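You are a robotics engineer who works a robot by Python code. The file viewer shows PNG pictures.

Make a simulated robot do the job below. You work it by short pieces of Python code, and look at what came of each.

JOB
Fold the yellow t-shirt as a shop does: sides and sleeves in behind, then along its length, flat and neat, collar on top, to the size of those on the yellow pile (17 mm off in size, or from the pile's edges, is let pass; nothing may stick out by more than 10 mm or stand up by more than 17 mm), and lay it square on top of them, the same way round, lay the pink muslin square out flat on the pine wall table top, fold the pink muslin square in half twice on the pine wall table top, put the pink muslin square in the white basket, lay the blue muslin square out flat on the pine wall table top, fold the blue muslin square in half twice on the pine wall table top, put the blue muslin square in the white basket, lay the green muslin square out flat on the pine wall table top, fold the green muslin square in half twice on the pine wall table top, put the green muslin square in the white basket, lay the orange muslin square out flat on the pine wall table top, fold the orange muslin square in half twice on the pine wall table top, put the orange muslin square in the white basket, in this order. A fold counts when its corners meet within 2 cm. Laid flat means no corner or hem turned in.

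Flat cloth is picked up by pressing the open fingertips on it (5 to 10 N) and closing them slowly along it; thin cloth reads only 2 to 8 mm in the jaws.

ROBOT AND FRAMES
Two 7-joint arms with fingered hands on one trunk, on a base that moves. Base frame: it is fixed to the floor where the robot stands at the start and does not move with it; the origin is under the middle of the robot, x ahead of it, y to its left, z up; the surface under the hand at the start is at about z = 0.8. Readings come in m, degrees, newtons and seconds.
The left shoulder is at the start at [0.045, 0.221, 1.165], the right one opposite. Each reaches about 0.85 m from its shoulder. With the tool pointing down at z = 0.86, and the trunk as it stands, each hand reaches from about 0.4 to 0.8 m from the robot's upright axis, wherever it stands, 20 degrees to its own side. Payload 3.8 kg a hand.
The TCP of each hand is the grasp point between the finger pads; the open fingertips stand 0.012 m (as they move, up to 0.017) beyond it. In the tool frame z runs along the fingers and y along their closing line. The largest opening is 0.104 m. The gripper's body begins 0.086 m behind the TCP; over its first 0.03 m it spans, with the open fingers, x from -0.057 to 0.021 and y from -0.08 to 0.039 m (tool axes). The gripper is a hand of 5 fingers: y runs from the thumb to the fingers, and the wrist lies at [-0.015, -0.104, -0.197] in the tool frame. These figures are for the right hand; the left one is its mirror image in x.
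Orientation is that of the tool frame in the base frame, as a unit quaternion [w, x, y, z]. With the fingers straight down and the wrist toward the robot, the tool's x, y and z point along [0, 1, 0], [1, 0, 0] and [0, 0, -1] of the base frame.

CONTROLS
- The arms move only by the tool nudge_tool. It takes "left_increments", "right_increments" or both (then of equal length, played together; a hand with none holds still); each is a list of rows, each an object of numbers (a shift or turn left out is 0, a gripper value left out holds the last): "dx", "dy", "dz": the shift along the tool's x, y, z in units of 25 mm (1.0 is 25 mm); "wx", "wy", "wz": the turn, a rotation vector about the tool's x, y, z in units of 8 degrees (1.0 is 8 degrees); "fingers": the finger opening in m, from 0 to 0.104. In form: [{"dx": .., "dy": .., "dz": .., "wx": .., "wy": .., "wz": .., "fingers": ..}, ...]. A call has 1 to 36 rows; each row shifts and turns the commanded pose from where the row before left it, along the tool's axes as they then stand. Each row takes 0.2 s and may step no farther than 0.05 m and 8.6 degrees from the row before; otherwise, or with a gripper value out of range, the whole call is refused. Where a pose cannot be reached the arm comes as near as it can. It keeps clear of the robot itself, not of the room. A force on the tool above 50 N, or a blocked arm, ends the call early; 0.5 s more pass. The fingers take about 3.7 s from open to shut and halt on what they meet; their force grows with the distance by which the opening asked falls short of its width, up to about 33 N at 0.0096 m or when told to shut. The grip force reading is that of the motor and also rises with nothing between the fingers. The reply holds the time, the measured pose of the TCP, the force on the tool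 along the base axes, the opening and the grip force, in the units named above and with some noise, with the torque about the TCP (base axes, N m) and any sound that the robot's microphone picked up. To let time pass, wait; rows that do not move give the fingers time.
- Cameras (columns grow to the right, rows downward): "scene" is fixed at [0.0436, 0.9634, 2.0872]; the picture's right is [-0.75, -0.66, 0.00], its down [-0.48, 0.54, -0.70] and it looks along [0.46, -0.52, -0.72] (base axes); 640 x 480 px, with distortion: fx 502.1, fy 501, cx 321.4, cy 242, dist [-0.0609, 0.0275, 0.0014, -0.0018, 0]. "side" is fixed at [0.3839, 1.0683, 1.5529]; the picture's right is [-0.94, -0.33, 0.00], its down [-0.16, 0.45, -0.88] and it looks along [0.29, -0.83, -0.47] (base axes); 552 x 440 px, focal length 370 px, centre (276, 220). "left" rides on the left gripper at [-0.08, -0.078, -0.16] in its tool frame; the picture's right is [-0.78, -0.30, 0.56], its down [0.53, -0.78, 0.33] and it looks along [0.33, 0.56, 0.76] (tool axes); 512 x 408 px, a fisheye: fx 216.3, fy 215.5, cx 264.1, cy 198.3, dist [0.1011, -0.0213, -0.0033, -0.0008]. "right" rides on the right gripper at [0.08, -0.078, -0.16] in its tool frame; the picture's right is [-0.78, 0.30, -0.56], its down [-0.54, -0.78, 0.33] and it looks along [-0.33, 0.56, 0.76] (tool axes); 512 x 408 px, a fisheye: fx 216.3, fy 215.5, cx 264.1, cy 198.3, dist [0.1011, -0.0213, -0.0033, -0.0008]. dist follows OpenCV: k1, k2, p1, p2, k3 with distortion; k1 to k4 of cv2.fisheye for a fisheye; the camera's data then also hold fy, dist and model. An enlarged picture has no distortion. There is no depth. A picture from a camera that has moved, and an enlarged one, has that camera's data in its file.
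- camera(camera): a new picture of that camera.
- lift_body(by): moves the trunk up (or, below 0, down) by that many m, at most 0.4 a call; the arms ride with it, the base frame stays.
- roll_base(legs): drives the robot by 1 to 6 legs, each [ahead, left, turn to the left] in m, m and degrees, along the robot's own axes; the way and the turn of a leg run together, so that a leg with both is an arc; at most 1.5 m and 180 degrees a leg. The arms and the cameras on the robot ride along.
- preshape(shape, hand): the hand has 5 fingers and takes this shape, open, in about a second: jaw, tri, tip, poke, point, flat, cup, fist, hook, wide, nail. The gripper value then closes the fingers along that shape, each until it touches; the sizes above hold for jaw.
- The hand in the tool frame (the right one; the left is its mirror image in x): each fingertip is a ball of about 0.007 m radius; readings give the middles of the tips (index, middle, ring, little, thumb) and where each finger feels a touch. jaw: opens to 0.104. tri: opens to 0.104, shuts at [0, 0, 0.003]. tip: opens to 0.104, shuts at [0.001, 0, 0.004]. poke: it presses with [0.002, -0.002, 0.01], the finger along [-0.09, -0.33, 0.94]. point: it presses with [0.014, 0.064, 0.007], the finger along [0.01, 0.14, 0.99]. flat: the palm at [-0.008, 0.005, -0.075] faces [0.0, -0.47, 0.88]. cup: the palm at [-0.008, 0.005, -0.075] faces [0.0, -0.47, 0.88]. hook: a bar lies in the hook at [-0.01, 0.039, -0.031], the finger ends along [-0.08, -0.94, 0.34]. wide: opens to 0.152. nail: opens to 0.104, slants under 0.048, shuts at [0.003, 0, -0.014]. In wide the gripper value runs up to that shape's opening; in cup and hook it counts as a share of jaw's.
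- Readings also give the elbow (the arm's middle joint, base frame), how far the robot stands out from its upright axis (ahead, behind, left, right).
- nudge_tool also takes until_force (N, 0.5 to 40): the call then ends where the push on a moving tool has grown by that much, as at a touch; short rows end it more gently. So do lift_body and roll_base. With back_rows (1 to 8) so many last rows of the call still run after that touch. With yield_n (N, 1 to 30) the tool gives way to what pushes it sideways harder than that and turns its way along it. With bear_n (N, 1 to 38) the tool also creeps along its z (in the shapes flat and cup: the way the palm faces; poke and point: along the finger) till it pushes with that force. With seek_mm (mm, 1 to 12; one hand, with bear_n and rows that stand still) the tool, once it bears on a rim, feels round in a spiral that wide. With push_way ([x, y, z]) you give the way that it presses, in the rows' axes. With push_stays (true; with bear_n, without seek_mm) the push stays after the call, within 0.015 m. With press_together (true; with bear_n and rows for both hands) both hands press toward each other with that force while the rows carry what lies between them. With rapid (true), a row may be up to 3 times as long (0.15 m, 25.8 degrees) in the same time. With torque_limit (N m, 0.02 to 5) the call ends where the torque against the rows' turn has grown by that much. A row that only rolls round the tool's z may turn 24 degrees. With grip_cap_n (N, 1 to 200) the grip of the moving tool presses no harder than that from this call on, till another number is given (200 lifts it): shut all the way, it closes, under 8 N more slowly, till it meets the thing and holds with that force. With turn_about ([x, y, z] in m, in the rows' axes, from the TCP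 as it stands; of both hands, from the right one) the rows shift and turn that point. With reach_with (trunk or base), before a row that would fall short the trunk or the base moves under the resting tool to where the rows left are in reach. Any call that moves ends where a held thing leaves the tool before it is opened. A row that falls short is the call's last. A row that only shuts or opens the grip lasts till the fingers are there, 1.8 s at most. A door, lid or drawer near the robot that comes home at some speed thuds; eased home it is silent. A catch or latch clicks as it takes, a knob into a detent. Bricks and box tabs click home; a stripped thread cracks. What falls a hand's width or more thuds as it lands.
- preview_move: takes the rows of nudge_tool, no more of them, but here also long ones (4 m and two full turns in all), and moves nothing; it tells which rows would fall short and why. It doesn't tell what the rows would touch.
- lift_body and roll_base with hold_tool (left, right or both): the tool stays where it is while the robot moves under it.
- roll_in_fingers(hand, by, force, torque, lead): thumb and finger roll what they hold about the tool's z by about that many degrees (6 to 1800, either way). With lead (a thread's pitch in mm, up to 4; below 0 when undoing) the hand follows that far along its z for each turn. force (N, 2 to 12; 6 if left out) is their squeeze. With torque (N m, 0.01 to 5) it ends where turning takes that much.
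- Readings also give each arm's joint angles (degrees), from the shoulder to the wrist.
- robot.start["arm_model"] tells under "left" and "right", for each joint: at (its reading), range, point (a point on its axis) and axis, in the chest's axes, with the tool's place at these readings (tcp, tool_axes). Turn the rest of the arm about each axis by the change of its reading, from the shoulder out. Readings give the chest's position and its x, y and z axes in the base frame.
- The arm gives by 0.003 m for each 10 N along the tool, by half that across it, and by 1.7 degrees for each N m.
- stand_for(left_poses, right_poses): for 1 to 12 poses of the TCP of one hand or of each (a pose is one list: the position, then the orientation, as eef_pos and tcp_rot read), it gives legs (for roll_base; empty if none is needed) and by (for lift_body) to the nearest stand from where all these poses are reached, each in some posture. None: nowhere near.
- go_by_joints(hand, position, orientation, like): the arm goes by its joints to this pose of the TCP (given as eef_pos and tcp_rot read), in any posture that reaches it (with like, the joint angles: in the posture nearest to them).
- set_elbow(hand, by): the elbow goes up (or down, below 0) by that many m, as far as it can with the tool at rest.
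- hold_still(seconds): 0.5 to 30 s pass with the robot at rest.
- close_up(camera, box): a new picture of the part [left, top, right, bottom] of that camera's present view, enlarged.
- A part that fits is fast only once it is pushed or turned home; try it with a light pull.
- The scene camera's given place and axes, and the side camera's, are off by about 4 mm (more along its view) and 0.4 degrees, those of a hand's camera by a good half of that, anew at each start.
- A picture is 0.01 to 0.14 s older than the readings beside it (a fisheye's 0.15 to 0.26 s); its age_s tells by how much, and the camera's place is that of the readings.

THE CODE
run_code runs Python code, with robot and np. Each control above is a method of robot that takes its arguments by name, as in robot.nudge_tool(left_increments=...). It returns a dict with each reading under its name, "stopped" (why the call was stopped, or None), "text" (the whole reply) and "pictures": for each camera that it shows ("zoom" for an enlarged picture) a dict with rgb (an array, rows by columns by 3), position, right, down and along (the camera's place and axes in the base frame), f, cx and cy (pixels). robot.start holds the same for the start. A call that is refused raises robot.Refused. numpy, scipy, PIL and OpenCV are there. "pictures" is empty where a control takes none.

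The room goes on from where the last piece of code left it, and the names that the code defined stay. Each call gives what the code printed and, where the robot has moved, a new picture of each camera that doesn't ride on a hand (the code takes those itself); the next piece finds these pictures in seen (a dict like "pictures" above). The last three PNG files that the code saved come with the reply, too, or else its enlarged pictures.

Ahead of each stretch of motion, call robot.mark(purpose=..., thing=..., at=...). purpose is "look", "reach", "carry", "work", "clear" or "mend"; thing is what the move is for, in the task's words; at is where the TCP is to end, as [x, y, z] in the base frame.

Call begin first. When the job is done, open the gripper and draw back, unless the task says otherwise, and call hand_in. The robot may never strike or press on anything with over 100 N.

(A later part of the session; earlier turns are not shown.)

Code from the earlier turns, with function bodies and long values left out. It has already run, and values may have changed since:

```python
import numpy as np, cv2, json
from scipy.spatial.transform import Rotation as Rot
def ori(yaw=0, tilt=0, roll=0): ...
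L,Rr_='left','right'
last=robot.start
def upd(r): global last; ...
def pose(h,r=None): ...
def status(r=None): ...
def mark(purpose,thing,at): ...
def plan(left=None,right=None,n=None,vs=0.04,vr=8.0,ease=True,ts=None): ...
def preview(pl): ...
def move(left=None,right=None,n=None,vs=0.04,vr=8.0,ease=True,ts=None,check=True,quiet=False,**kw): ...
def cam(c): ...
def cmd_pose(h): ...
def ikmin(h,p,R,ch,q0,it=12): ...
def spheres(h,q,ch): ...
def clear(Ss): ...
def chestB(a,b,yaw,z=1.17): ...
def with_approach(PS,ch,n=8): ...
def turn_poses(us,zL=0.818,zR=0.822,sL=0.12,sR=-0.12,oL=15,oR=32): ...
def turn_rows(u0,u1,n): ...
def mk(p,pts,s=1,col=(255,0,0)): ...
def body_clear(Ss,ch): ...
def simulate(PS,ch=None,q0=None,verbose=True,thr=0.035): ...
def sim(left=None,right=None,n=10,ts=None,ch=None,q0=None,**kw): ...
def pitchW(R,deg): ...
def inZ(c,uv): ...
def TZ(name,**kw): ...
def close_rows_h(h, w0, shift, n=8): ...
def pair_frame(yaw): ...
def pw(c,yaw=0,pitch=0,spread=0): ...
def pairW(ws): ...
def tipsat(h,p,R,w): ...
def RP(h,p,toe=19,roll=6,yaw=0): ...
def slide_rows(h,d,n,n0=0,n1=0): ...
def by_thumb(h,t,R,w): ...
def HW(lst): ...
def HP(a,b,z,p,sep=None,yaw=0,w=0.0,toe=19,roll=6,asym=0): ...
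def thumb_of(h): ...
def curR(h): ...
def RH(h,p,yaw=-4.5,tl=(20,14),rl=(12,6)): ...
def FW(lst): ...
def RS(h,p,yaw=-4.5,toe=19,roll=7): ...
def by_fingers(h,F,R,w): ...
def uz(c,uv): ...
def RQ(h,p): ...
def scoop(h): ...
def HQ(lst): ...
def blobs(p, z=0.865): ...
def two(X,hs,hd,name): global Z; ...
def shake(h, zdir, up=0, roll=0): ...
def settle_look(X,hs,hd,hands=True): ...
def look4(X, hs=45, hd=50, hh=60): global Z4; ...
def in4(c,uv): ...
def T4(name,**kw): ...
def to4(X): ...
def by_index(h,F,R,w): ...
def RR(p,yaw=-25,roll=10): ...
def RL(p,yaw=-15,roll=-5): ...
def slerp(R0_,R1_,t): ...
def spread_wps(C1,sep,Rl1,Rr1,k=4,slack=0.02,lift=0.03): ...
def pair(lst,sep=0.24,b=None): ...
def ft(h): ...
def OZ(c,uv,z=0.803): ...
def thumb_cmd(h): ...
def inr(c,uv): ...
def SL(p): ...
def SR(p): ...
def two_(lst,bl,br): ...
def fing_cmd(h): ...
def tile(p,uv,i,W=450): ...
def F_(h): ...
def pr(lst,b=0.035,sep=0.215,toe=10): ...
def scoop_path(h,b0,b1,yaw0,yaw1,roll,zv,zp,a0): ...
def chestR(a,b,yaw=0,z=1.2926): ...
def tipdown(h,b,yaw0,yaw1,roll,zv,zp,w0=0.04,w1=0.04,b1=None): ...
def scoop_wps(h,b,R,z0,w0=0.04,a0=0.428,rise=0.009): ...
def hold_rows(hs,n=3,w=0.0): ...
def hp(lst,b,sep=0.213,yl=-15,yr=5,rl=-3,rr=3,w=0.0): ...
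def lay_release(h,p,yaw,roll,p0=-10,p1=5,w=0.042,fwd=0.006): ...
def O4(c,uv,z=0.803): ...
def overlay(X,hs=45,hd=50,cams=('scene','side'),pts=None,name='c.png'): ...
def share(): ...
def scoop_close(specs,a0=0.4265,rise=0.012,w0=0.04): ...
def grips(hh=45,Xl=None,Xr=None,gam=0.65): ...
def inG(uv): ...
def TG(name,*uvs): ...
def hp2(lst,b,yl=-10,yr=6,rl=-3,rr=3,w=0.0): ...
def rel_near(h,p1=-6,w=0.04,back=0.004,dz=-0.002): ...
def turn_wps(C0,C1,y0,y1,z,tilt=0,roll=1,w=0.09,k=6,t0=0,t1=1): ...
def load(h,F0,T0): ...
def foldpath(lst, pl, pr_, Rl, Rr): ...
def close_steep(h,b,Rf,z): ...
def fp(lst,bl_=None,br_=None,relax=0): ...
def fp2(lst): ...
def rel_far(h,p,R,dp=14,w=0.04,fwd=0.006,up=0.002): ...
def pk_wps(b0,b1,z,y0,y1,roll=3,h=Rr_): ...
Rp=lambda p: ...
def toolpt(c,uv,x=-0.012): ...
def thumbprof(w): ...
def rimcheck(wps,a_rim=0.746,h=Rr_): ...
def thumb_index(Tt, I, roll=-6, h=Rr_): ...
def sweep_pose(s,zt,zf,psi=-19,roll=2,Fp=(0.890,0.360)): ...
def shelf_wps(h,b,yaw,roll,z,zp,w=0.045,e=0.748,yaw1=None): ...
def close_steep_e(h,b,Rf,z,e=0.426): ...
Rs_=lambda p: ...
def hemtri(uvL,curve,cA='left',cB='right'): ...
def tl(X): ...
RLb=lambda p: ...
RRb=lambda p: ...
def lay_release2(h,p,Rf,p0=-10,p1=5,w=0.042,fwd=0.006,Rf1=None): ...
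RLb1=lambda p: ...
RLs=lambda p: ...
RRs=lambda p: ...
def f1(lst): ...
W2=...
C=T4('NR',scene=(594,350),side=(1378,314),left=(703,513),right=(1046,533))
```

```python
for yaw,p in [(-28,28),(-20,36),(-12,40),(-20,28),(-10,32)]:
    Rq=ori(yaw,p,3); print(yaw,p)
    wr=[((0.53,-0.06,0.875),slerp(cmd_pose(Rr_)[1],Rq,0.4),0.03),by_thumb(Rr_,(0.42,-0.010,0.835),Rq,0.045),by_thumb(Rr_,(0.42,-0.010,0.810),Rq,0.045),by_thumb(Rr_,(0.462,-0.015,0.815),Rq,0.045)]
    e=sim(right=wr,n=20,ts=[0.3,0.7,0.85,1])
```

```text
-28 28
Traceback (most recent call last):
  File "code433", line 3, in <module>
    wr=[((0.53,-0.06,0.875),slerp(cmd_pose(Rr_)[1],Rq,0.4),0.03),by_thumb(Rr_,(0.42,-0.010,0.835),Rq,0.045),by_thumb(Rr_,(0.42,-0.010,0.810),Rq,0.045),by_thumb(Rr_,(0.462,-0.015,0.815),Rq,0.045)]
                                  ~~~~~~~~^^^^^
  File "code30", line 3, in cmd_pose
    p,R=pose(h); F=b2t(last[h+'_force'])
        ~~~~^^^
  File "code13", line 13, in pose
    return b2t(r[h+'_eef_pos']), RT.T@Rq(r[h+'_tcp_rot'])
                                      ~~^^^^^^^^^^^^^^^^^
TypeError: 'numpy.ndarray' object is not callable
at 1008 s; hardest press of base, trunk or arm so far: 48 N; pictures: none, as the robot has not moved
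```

```python
def Rq(q): return Rot.from_quat([q[1],q[2],q[3],q[0]]).as_matrix()
status()
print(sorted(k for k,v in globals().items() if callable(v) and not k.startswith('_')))
for yaw,p in [(-28,28),(-20,36),(-12,40),(-20,28),(-10,32)]:
    Rn=ori(yaw,p,3); print(yaw,p)
    wr=[((0.53,-0.06,0.875),slerp(cmd_pose(Rr_)[1],Rn,0.4),0.03),by_thumb(Rr_,(0.42,-0.010,0.835),Rn,0.045),by_thumb(Rr_,(0.42,-0.010,0.810),Rn,0.045),by_thumb(Rr_,(0.462,-0.015,0.815),Rn,0.045)]
    e=sim(right=wr,n=20,ts=[0.3,0.7,0.85,1])
```

```text
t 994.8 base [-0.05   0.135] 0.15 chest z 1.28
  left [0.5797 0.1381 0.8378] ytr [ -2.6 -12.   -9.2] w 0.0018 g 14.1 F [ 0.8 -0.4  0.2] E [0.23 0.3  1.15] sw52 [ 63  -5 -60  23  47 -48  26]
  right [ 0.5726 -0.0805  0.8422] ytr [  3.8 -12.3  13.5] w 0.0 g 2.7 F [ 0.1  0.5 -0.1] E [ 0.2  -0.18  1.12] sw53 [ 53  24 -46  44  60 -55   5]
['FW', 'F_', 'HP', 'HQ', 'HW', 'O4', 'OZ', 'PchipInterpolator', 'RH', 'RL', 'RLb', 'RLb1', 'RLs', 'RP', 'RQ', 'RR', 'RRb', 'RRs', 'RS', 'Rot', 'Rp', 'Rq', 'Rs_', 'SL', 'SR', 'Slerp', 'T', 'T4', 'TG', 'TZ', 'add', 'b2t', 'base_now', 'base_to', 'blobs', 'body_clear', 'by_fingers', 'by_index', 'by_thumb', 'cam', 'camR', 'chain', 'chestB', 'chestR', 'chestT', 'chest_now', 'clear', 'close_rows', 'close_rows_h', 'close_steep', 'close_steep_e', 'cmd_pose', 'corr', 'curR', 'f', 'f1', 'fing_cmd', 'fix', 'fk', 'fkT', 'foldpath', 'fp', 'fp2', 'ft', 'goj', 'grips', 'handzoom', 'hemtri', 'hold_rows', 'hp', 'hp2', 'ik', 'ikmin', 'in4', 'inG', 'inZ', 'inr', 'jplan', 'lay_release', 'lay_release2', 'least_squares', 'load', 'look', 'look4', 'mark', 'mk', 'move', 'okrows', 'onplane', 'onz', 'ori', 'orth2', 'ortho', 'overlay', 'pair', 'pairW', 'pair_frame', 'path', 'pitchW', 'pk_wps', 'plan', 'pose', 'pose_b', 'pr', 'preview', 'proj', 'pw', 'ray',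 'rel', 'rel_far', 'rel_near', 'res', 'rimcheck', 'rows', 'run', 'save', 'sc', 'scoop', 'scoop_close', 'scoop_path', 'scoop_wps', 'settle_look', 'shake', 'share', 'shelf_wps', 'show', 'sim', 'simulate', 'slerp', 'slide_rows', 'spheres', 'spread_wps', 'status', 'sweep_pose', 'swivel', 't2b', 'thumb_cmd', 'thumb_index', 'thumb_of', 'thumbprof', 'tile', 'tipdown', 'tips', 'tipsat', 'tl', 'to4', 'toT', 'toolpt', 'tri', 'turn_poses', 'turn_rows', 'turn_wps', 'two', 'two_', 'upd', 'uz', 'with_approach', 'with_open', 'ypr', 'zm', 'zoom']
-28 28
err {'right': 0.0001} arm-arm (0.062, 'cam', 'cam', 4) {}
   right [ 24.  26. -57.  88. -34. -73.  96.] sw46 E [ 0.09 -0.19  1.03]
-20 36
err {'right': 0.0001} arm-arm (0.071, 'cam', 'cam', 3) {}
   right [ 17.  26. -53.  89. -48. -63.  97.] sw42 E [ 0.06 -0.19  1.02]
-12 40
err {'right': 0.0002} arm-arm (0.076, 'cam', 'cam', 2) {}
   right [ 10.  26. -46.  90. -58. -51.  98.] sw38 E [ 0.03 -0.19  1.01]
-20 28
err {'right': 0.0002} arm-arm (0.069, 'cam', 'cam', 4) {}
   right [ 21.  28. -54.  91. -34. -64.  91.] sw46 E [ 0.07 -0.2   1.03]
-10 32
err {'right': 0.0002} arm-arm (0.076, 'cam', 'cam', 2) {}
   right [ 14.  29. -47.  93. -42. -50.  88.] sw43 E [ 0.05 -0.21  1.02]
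at 1008 s; hardest press of base, trunk or arm so far: 48 N; pictures: none, as the robot has not moved
```

```python
Rn=ori(-28,37,2)
wr=[((0.53,-0.06,0.878),slerp(cmd_pose(Rr_)[1],Rn,0.4),0.03),by_thumb(Rr_,(0.415,-0.010,0.836),Rn,0.045),by_thumb(Rr_,(0.412,-0.009,0.812),Rn,0.045),by_thumb(Rr_,(0.432,-0.011,0.810),Rn,0.045)]
e=sim(right=wr,n=18,ts=[0.3,0.72,0.87,1]); print(tipsat(Rr_,*wr[-1]))
mark('mend','blue muslin square',(0.47,-0.018,0.83))
r=move(right=wr,n=17,ts=[0.3,0.72,0.87,1])
look4((0.455,-0.015,0.82),hs=35,hd=40,hh=50)
```

```text
err {'right': 0.0002} arm-arm (0.064, 'cam', 'cam', 3) {}
   right [ 18.  25. -59.  90. -49. -77. 101.] sw41 E [ 0.06 -0.19  1.02]
[[ 0.478 -0.03   0.845]
 [ 0.47  -0.045  0.844]
 [ 0.46  -0.059  0.847]
 [ 0.444 -0.068  0.858]
 [ 0.432 -0.011  0.81 ]]
t 1012.8 base [-0.051  0.135] 0.15 chest z 1.28
  left [0.578  0.1385 0.8391] ytr [ -2.4 -11.8  -9.2] w 0.0018 g 14.3 F [ 0.7 -0.5 -0.1] E [0.23 0.31 1.15] sw53 [ 63  -5 -60  23  47 -48  27]
  right [ 0.4476 -0.0206  0.8314] ytr [-27.7  36.5   1.7] w 0.0486 g 0.0 F [-10.4   1.1   6. ] E [ 0.06 -0.19  1.02] sw41 [ 18  25 -59  91 -48 -77 100]
at 1013 s; hardest press of base, trunk or arm so far: 48 N; pictures: scene, side, a.png, b.png
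```

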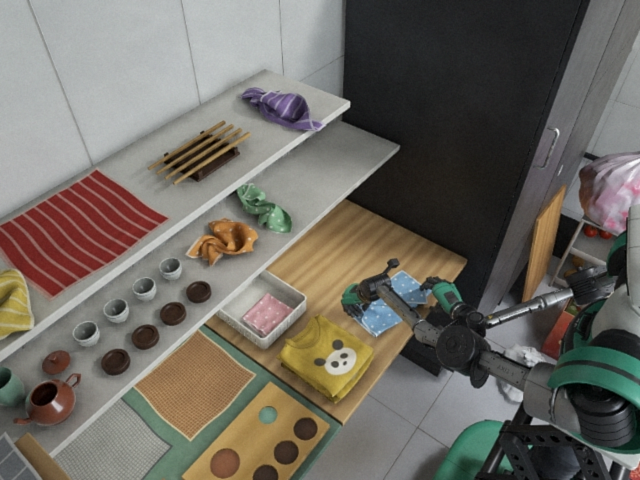

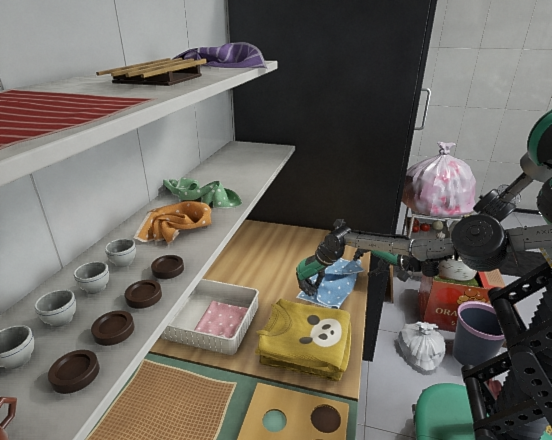

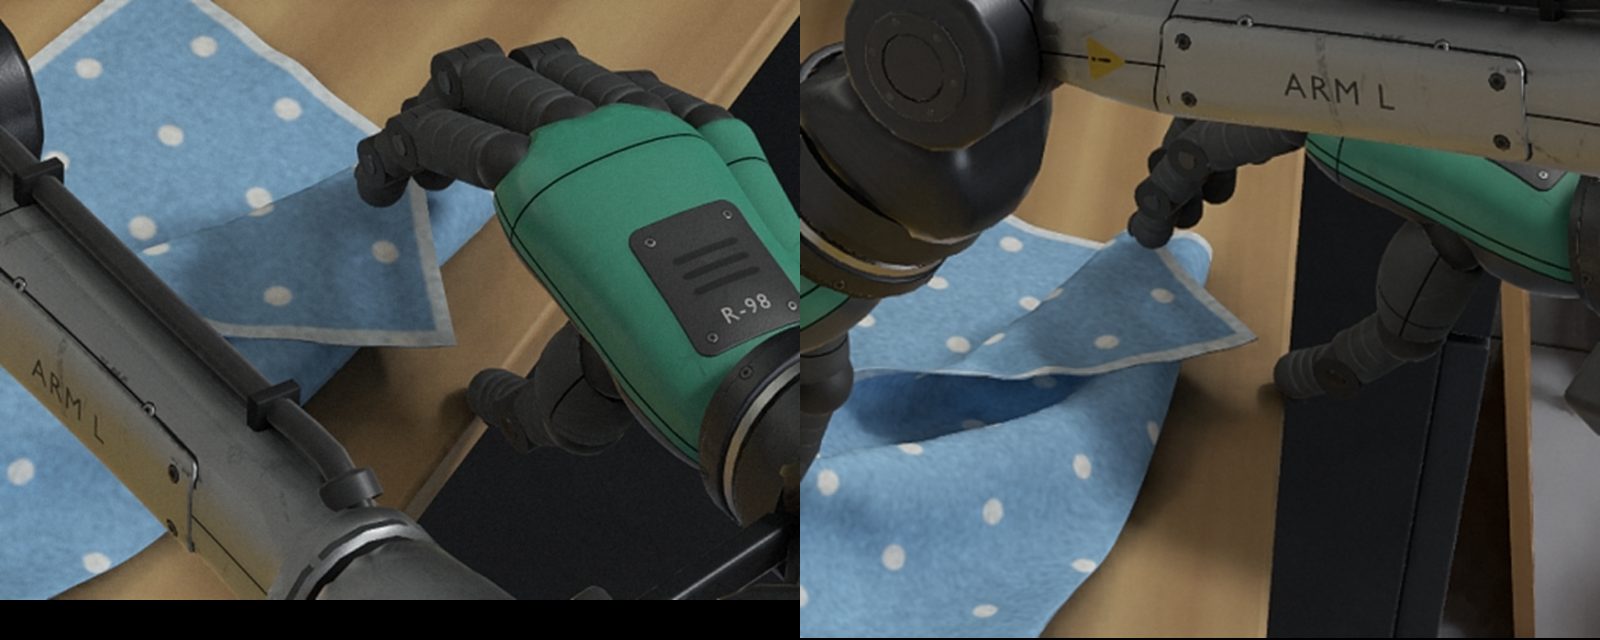

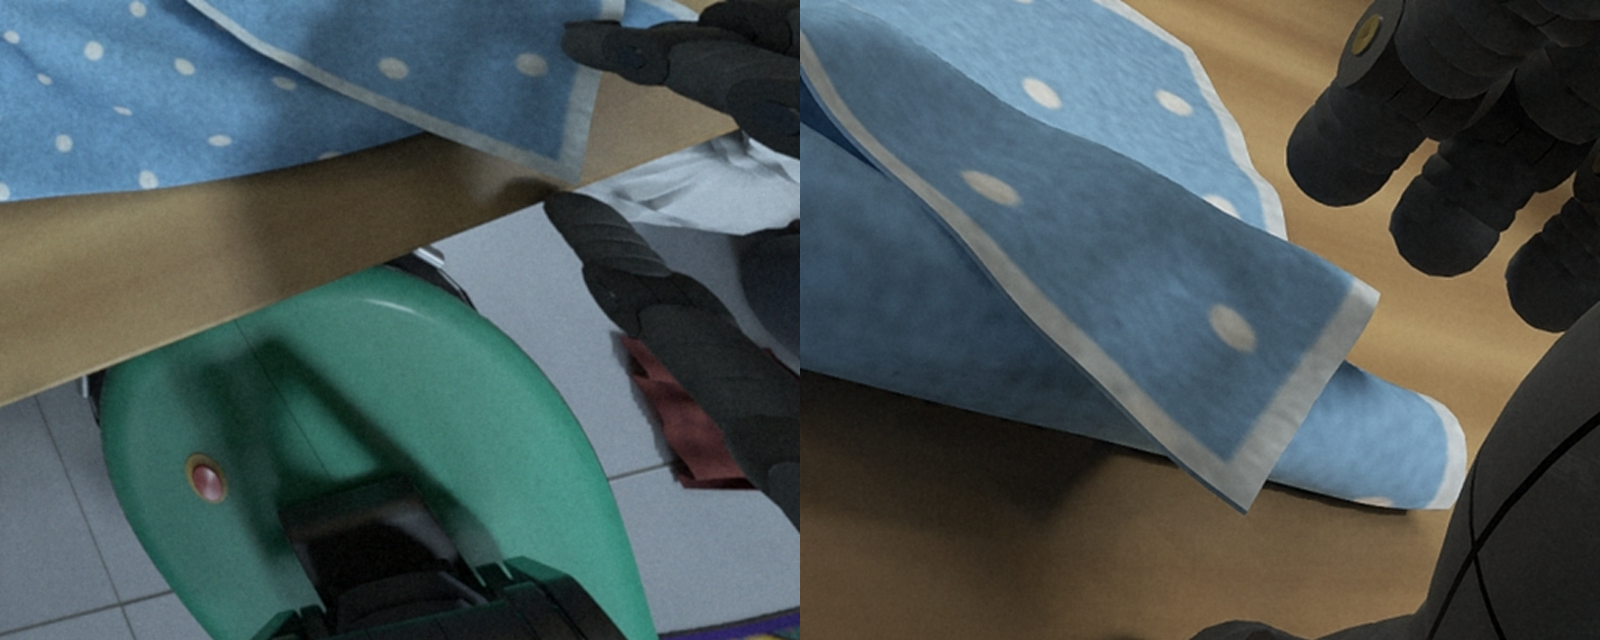

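```python
wr=[by_thumb(Rr_,(0.423,-0.012,0.8148),Rn,0.045),by_thumb(Rr_,(0.440,-0.015,0.8142),Rn,0.045),by_thumb(Rr_,(0.455,-0.017,0.8145),Rn,0.045)]
r=move(right=wr,n=10,ts=[0.3,0.65,1])
look4((0.455,-0.015,0.82),hs=35,hd=40,hh=50)
```

```text
t 1015.3 base [-0.051  0.135] 0.15 chest z 1.279
  left [0.5753 0.139  0.8418] ytr [ -2.5 -11.5  -9.3] w 0.0018 g 14.3 F [ 0.7 -0.5  0.2] E [0.23 0.31 1.15] sw53 [ 63  -5 -60  24  47 -49  27]
  right [ 0.4618 -0.0244  0.8369] ytr [-27.4  34.4   0.8] w 0.0623 g 0.0 F [-38.2   4.2   7.7] E [ 0.07 -0.19  1.02] sw42 [ 20  25 -57  90 -44 -75  96]
at 1021 s; hardest press of base, trunk or arm so far: 48 N; pictures: scene, side, a.png, b.png
```

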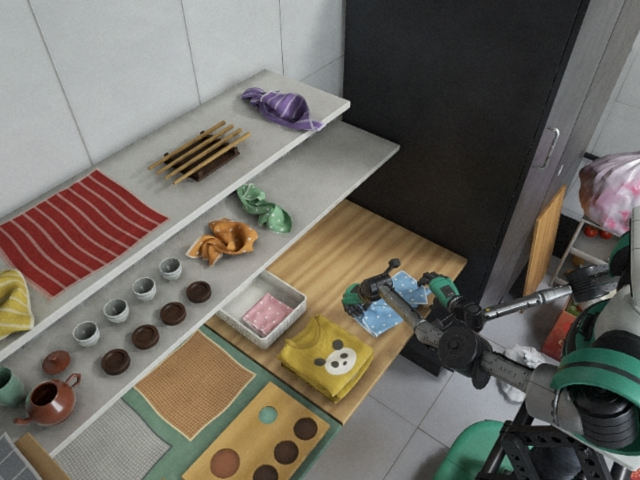

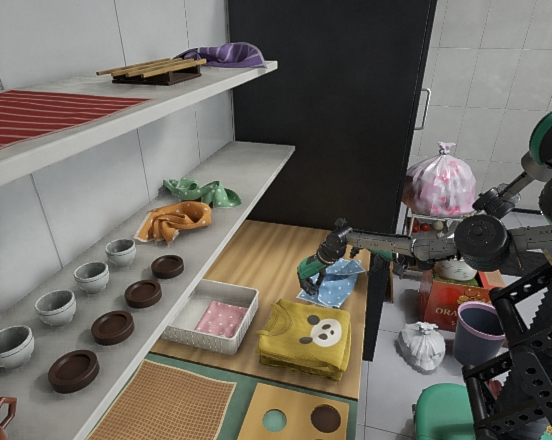

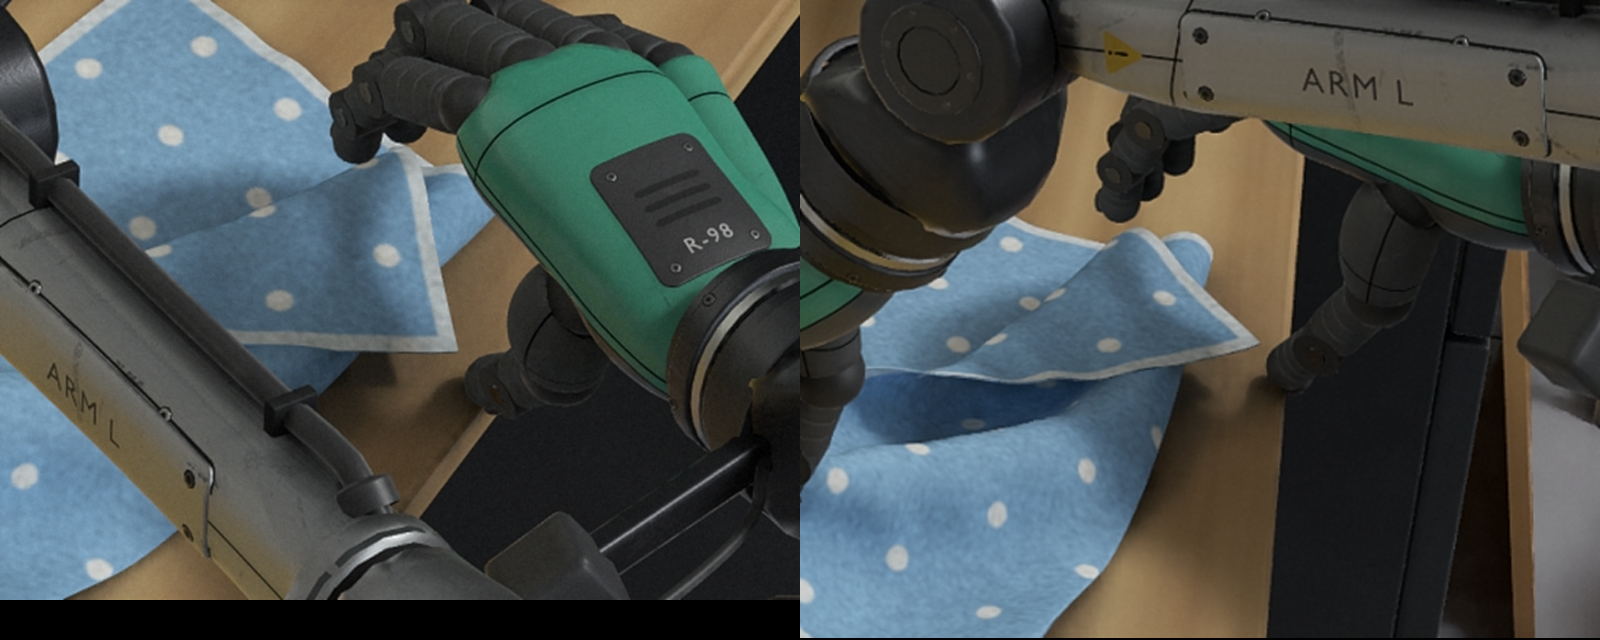

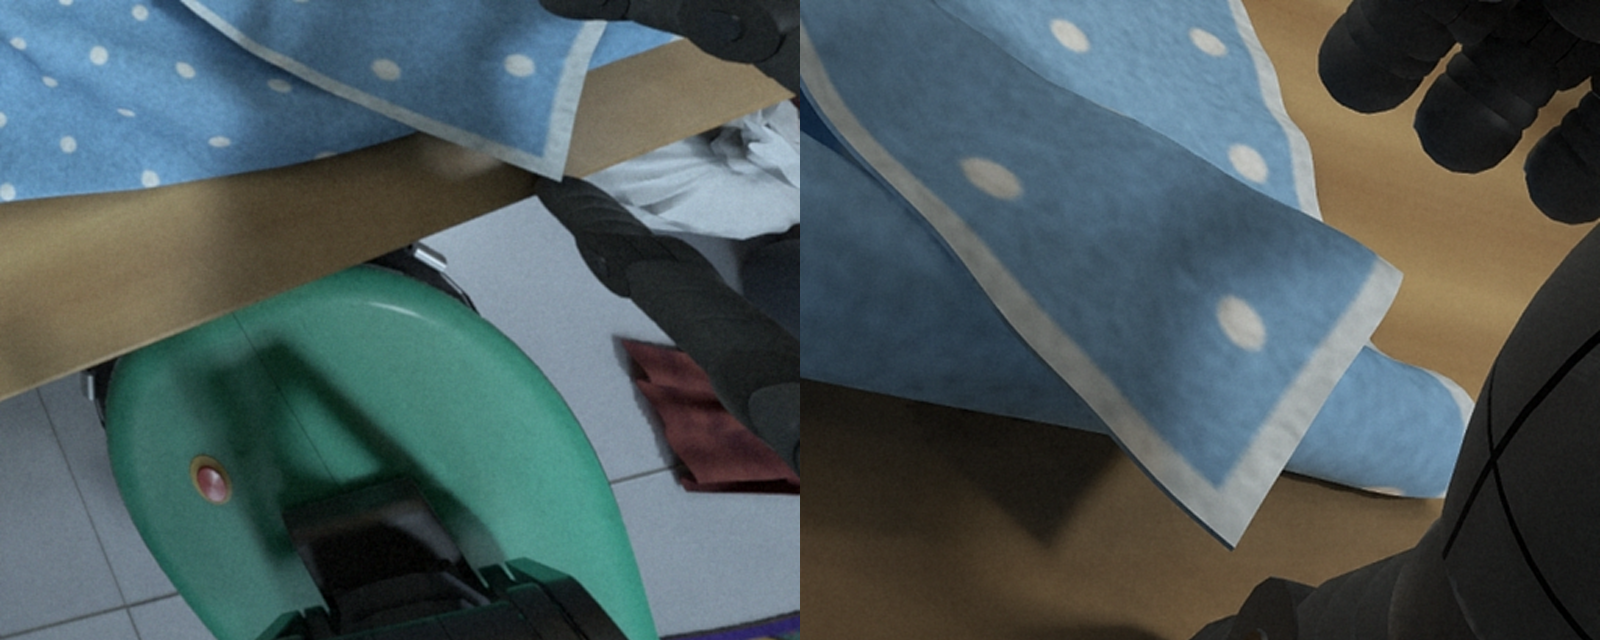

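```python
d=Rn.T@np.array([-0.040,0.004,0.0])/0.025/4
r=upd(robot.nudge_tool(right_increments=[{'dx':float(d[0]),'dy':float(d[1]),'dz':float(d[2]),'fingers':0.045}]*4)); status()
print(tipsat(Rr_,*pose(Rr_),0.045)); print(last['text'][:1500])
look4((0.43,-0.012,0.812),hs=25,hd=25,hh=35)
```

```text
t 1024.6 base [-0.05   0.135] 0.15 chest z 1.28
  left [0.5797 0.1389 0.8383] ytr [ -2.4 -12.   -9.2] w 0.0018 g 14.2 F [ 0.8 -0.3  0.4] E [0.23 0.31 1.15] sw53 [ 63  -5 -60  23  47 -49  27]
  right [ 0.4409 -0.0272  0.8358] ytr [-28.1  37.6   2.2] w 0.042 g 0.2 F [ 0.2 -0.   0.1] E [ 0.06 -0.19  1.02] sw41 [ 17  27 -59  93 -50 -79 101]
[[ 0.466 -0.035  0.851]
 [ 0.458 -0.05   0.85 ]
 [ 0.449 -0.064  0.853]
 [ 0.433 -0.073  0.864]
 [ 0.421 -0.016  0.816]]
time: 1024.6
left_eef_pos: [0.5675, 0.1825, 0.8383]
left_tcp_rot: [-0.015, 0.695, 0.707, -0.13]
left_force: [0.8, -0.2, 0.4]
left_ft_torque: [0.09, 0.12, -0.02]
left_width: 0.0018
left_gripper_force: 14.2
left_shape: jaw
left_fingertips: [[-0.0063, 0.01, 0.0032], [0.0114, 0.0015, 0.0041], [0.0277, 0.0021, -0.0005], [0.0429, 0.0045, -0.0122], [-0.0008, -0.0029, 0.0009]]
left_joint angles: [62.7, -4.9, -60.1, 23.4, 46.9, -48.6, 26.7]
left_elbow: [0.2061, 0.3229, 1.1511]
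right_eef_pos: [0.4417, 0.0063, 0.8358]
right_tcp_rot: [0.26, 0.796, 0.512, 0.191]
right_force: [0.2, 0.0, 0.1]
right_ft_torque: [-0.01, 0.02, -0.02]
right_width: 0.042
right_gripper_force: 0.2
right_shape: jaw
right_fingertips: [[0.0067, 0.0285, 0.0035], [-0.0109, 0.0302, 0.0035], [-0.0271, 0.0298, -0.0004], [-0.0436, 0.0321, -0.0121], [0.0045, -0.0235, 0.0019]]
right_joint angles: [16.6, 26.7, -59.2, 92.8, -49.6, -78.7, 101.2]
right_elbow: [0.0699, -0.1889, 1.0189]
right joints allow a turn about the tool's z of: [120.0, -310.0]
trunk travel left (down, up): [-0.35, 0.106]
robot x, y, heading: [-0.0601, 0.1308, 4.5]
stands out: [0.69, 0.34, 0.35, 0.41]
chest position: [-0.0796, 0.1292, 1.2795]
chest axes: [[0.9966, 0.0768, -0.0311], [-0.0768, 0.997, 0.0003], [0.031, 0.0021, 0.9995]]
hardest press of base, trunk or arm so far: 48 N
stops so far: 2
at 1025 s; hardest press of base, trunk or arm so far: 48 N; pictures: scene, side, a.png, b.png
```

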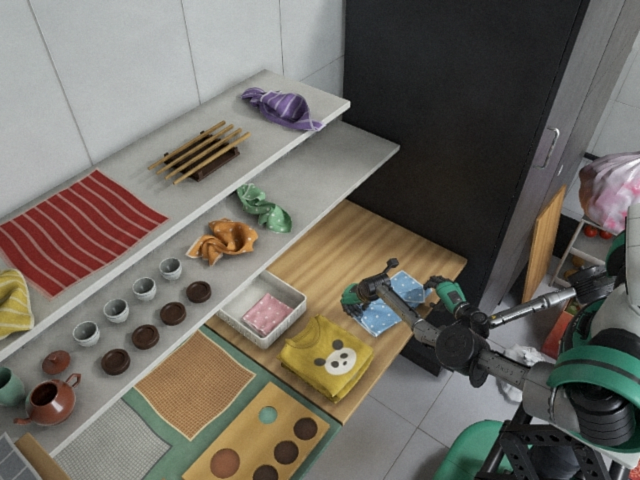

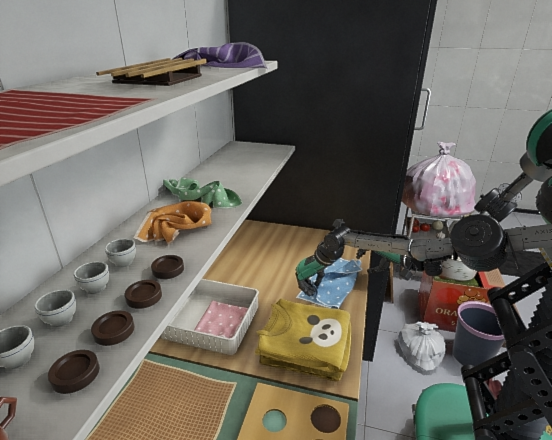

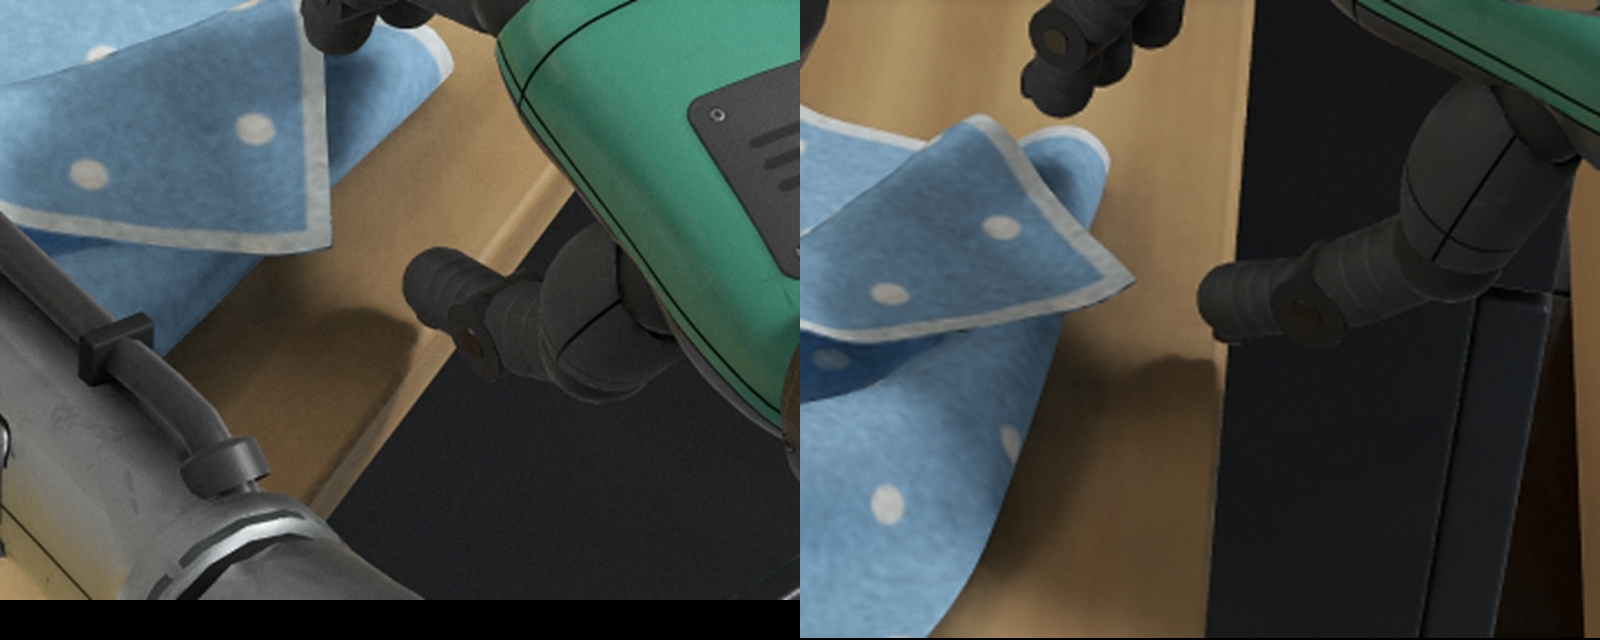

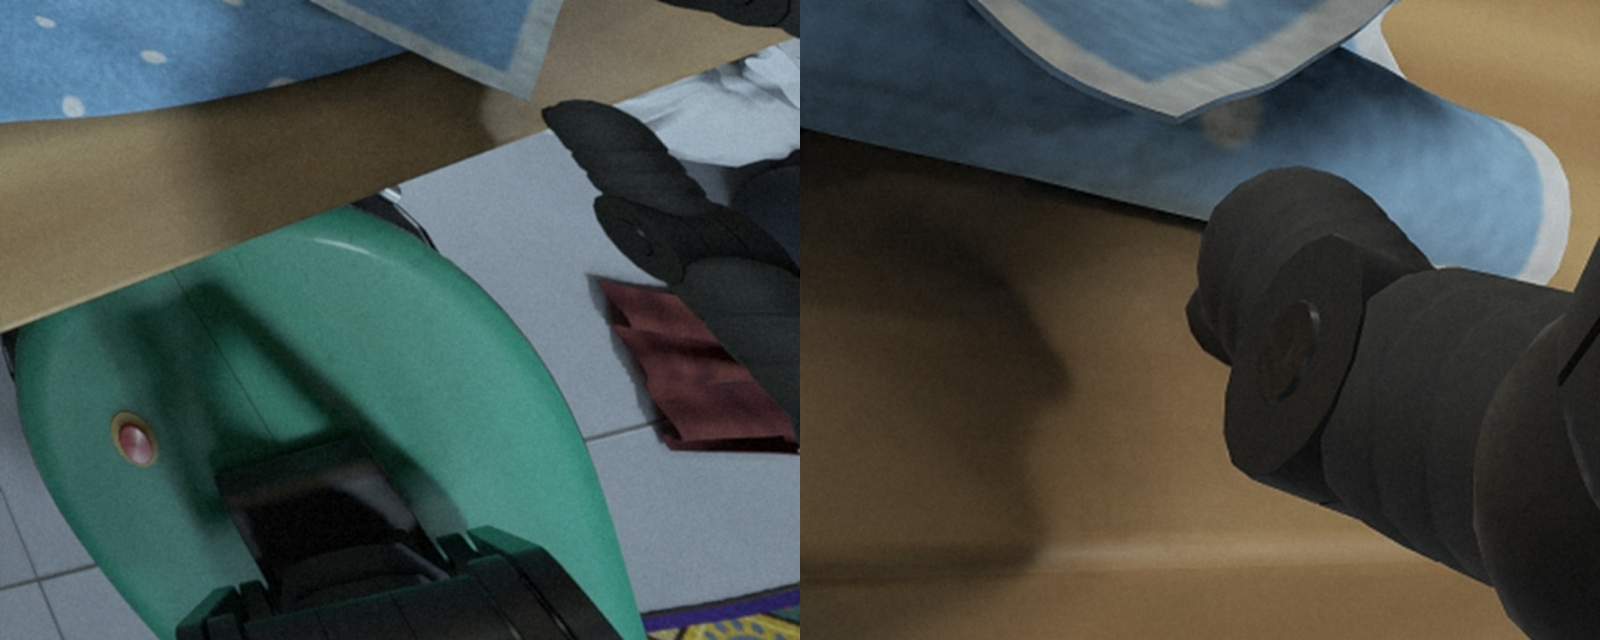

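```python
Tt=T4('thumb',scene=(437,282),side=(1226,293),right=(1288,257))
C=T4('NR',scene=(331,247),side=(1137,282),left=(529,100),right=(1180,122))
p_,R_=pose(Rr_); print(p_+R_@np.array(last['right_fingertips'][4]))
```

```text
thumb [ 0.4273 -0.0077  0.827 ] [array([-12. ,   1.5]), array([ 3.6, -5.3]), array([ 6.2, 15.1])]
NR [ 0.4449 -0.0058  0.8266] [array([6. , 0.7]), array([ 4.7, -1.9]), array([-11.8,  -4.6]), array([ 3.5, -6.6])]
[ 0.4279 -0.0145  0.8201]
at 1025 s; hardest press of base, trunk or arm so far: 48 N; pictures: none, as the robot has not moved
```

```python
def by_th(h,t,R,w):
    return (np.array(t)-R@np.array(last[h+'_fingertips'][4]),R,w)
Rn=ori(-28,34,2)
wr=[by_th(Rr_,(0.434,-0.012,0.8145),Rn,0.045),by_th(Rr_,(0.447,-0.012,0.814),Rn,0.045),by_th(Rr_,(0.459,-0.013,0.816),Rn,0.045)]
r=move(right=wr,n=8,until_force=3)
print(last['right_fingertips'][4])
look4((0.455,-0.012,0.82),hs=30,hd=30,hh=40)
```

```text
t 1027.0 base [-0.05   0.135] 0.15 chest z 1.28
  left [0.5795 0.1388 0.8381] ytr [ -2.4 -12.   -9.2] w 0.0018 g 13.7 F [ 0.7 -0.4  0.3] E [0.23 0.31 1.15] sw53 [ 63  -5 -60  23  47 -49  27]
  right [ 0.4719 -0.0257  0.8304] ytr [-28.4  34.2   2.1] w 0.0451 g 0.0 F [0. 0. 0.] E [ 0.07 -0.18  1.02] sw42 [ 20  24 -57  88 -44 -75  98]
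[-0.0001, -0.0294, 0.0029]
at 1027 s; hardest press of base, trunk or arm so far: 48 N; pictures: scene, side, a.png, b.png
```

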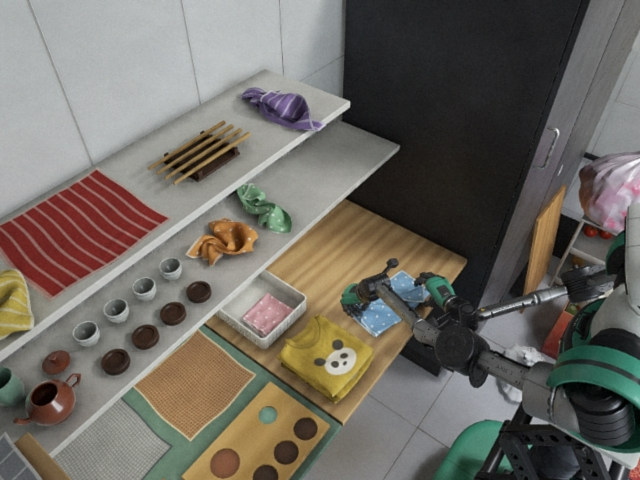

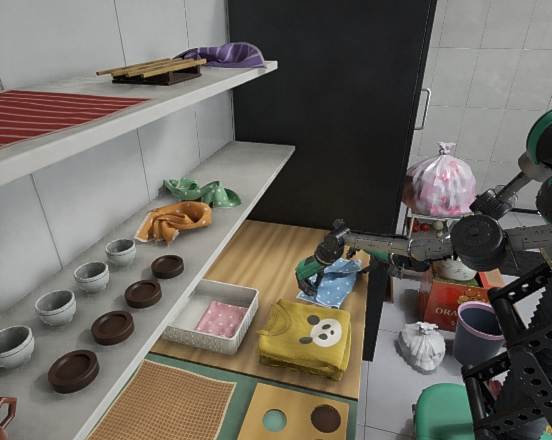

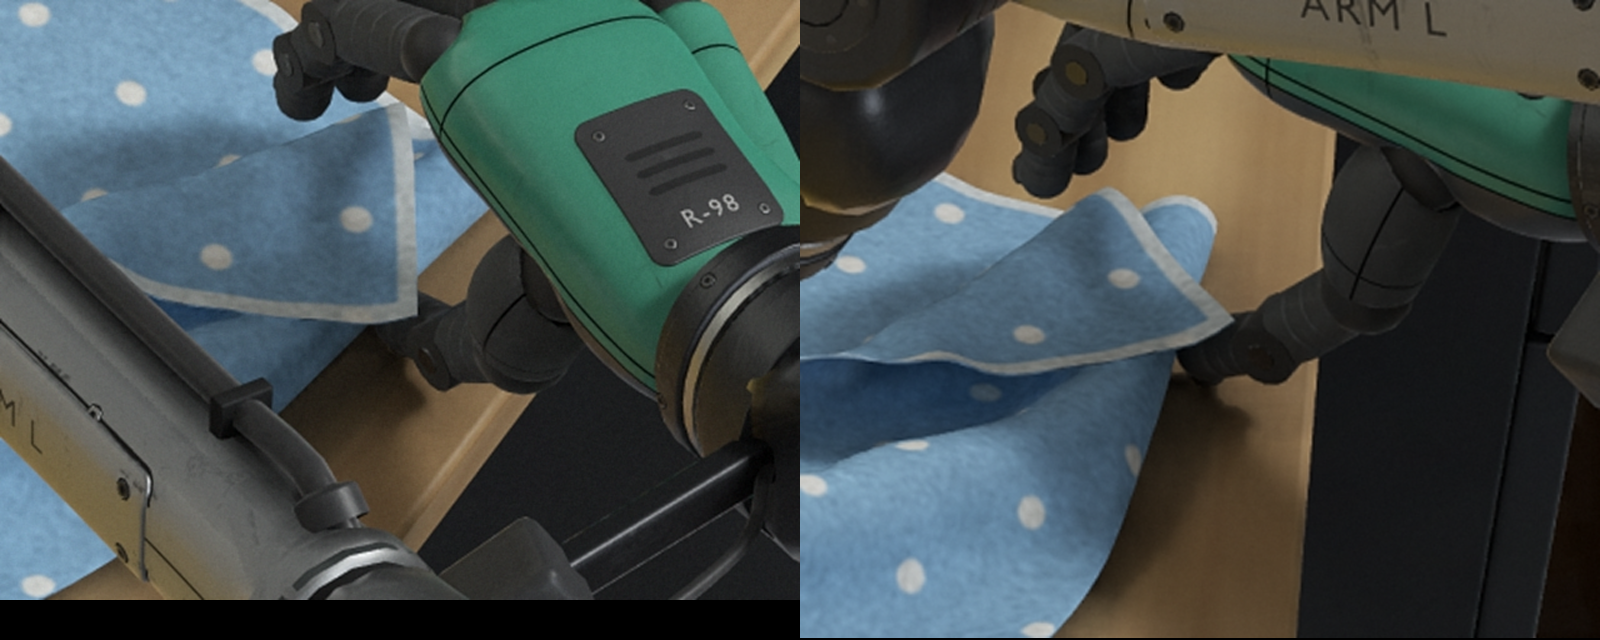

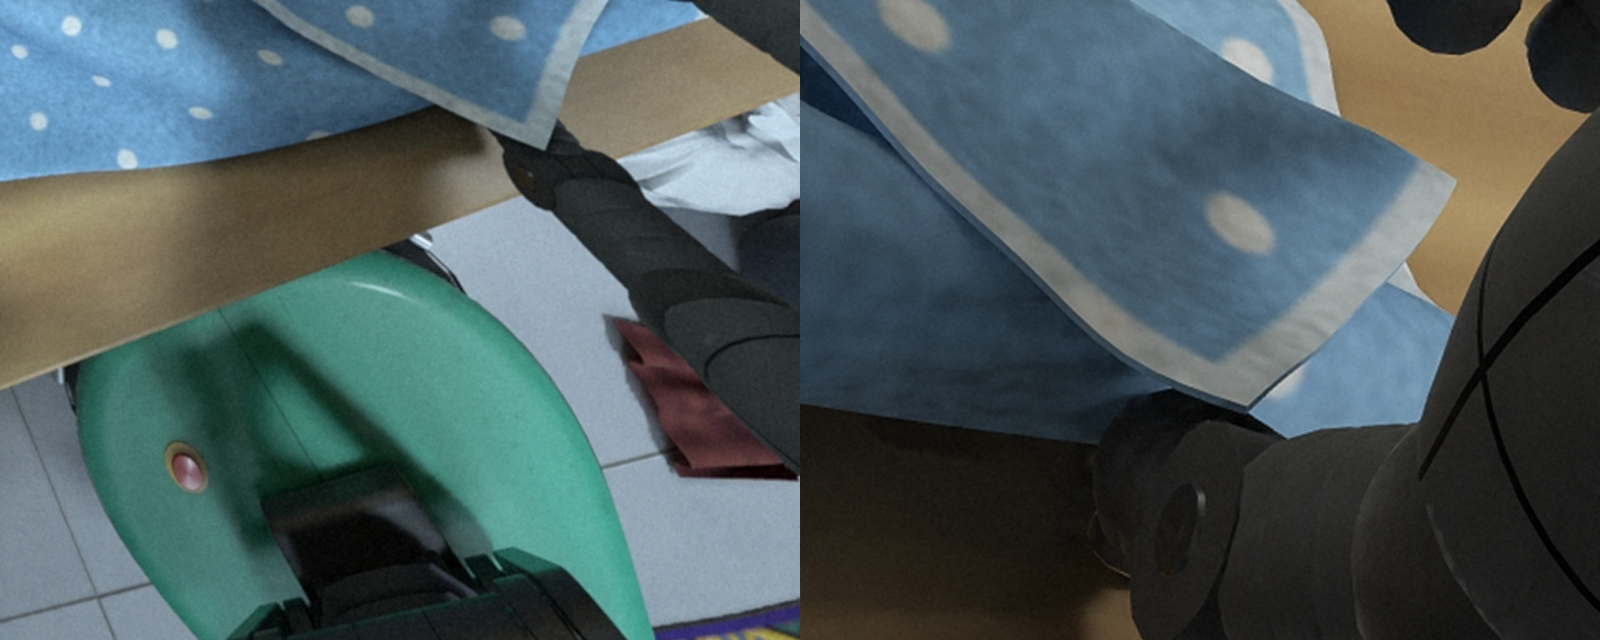

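```python
wr=[by_thumb(Rr_,(0.465,-0.012,0.8165),Rn,0.042),by_thumb(Rr_,(0.474,-0.014,0.8235),Rn,0.038),by_thumb(Rr_,(0.481,-0.016,0.829),Rn,0.034)]
r=move(right=wr,n=7,until_force=3)
look4((0.47,-0.014,0.83),hs=30,hd=30,hh=40)
```

```text
t 1029.0 base [-0.05   0.135] 0.15 chest z 1.279
  left [0.5795 0.1387 0.838 ] ytr [ -2.4 -12.   -9.2] w 0.0018 g 14.3 F [ 0.8 -0.4  0.3] E [0.23 0.31 1.15] sw53 [ 63  -5 -60  24  47 -49  27]
  right [ 0.4981 -0.0265  0.845 ] ytr [-27.9  34.2   2. ] w 0.0318 g 0.0 F [-0.1  0.   0. ] E [ 0.09 -0.18  1.03] sw43 [ 24  23 -56  86 -42 -73  96]
at 1030 s; hardest press of base, trunk or arm so far: 48 N; pictures: scene, side, a.png, b.png
```

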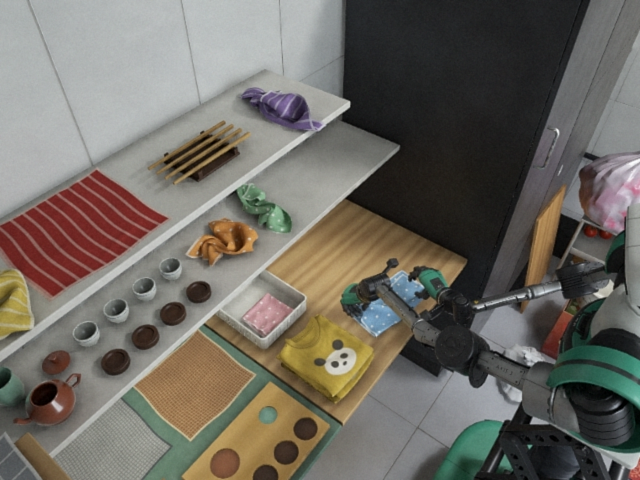

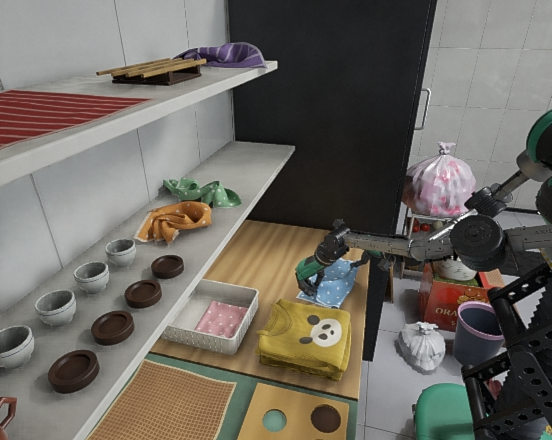

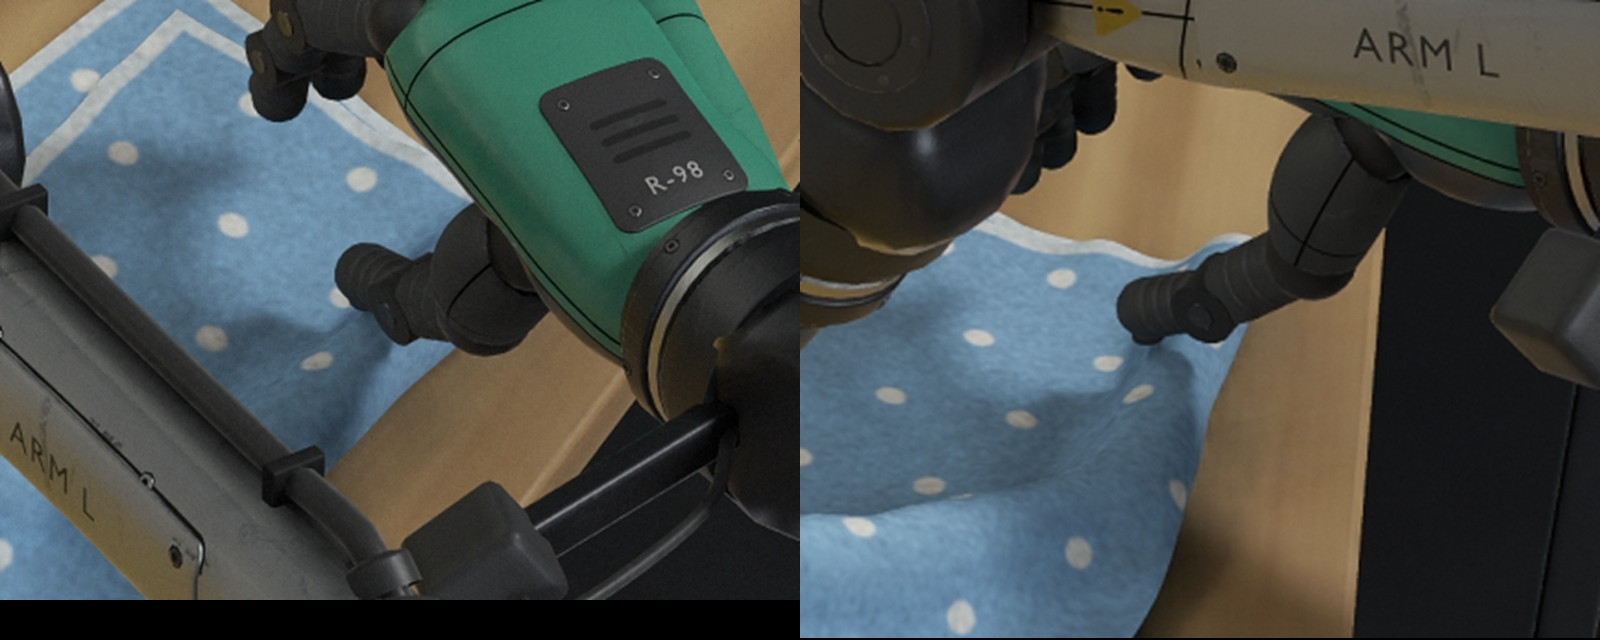

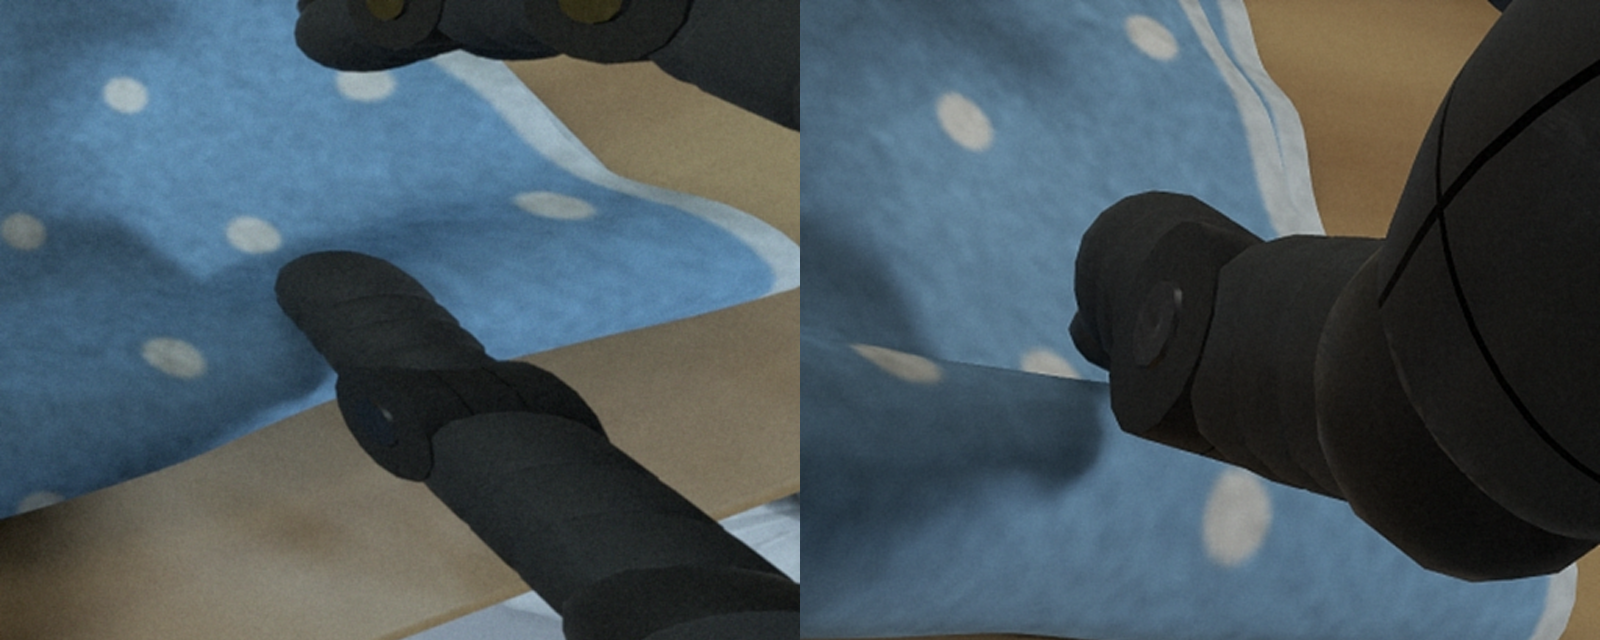

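```python
look4((0.54,0.03,0.81),hs=65,hd=70,hh=130)
```

```text
at 1030 s; hardest press of base, trunk or arm so far: 48 N; pictures: a.png, b.png
```

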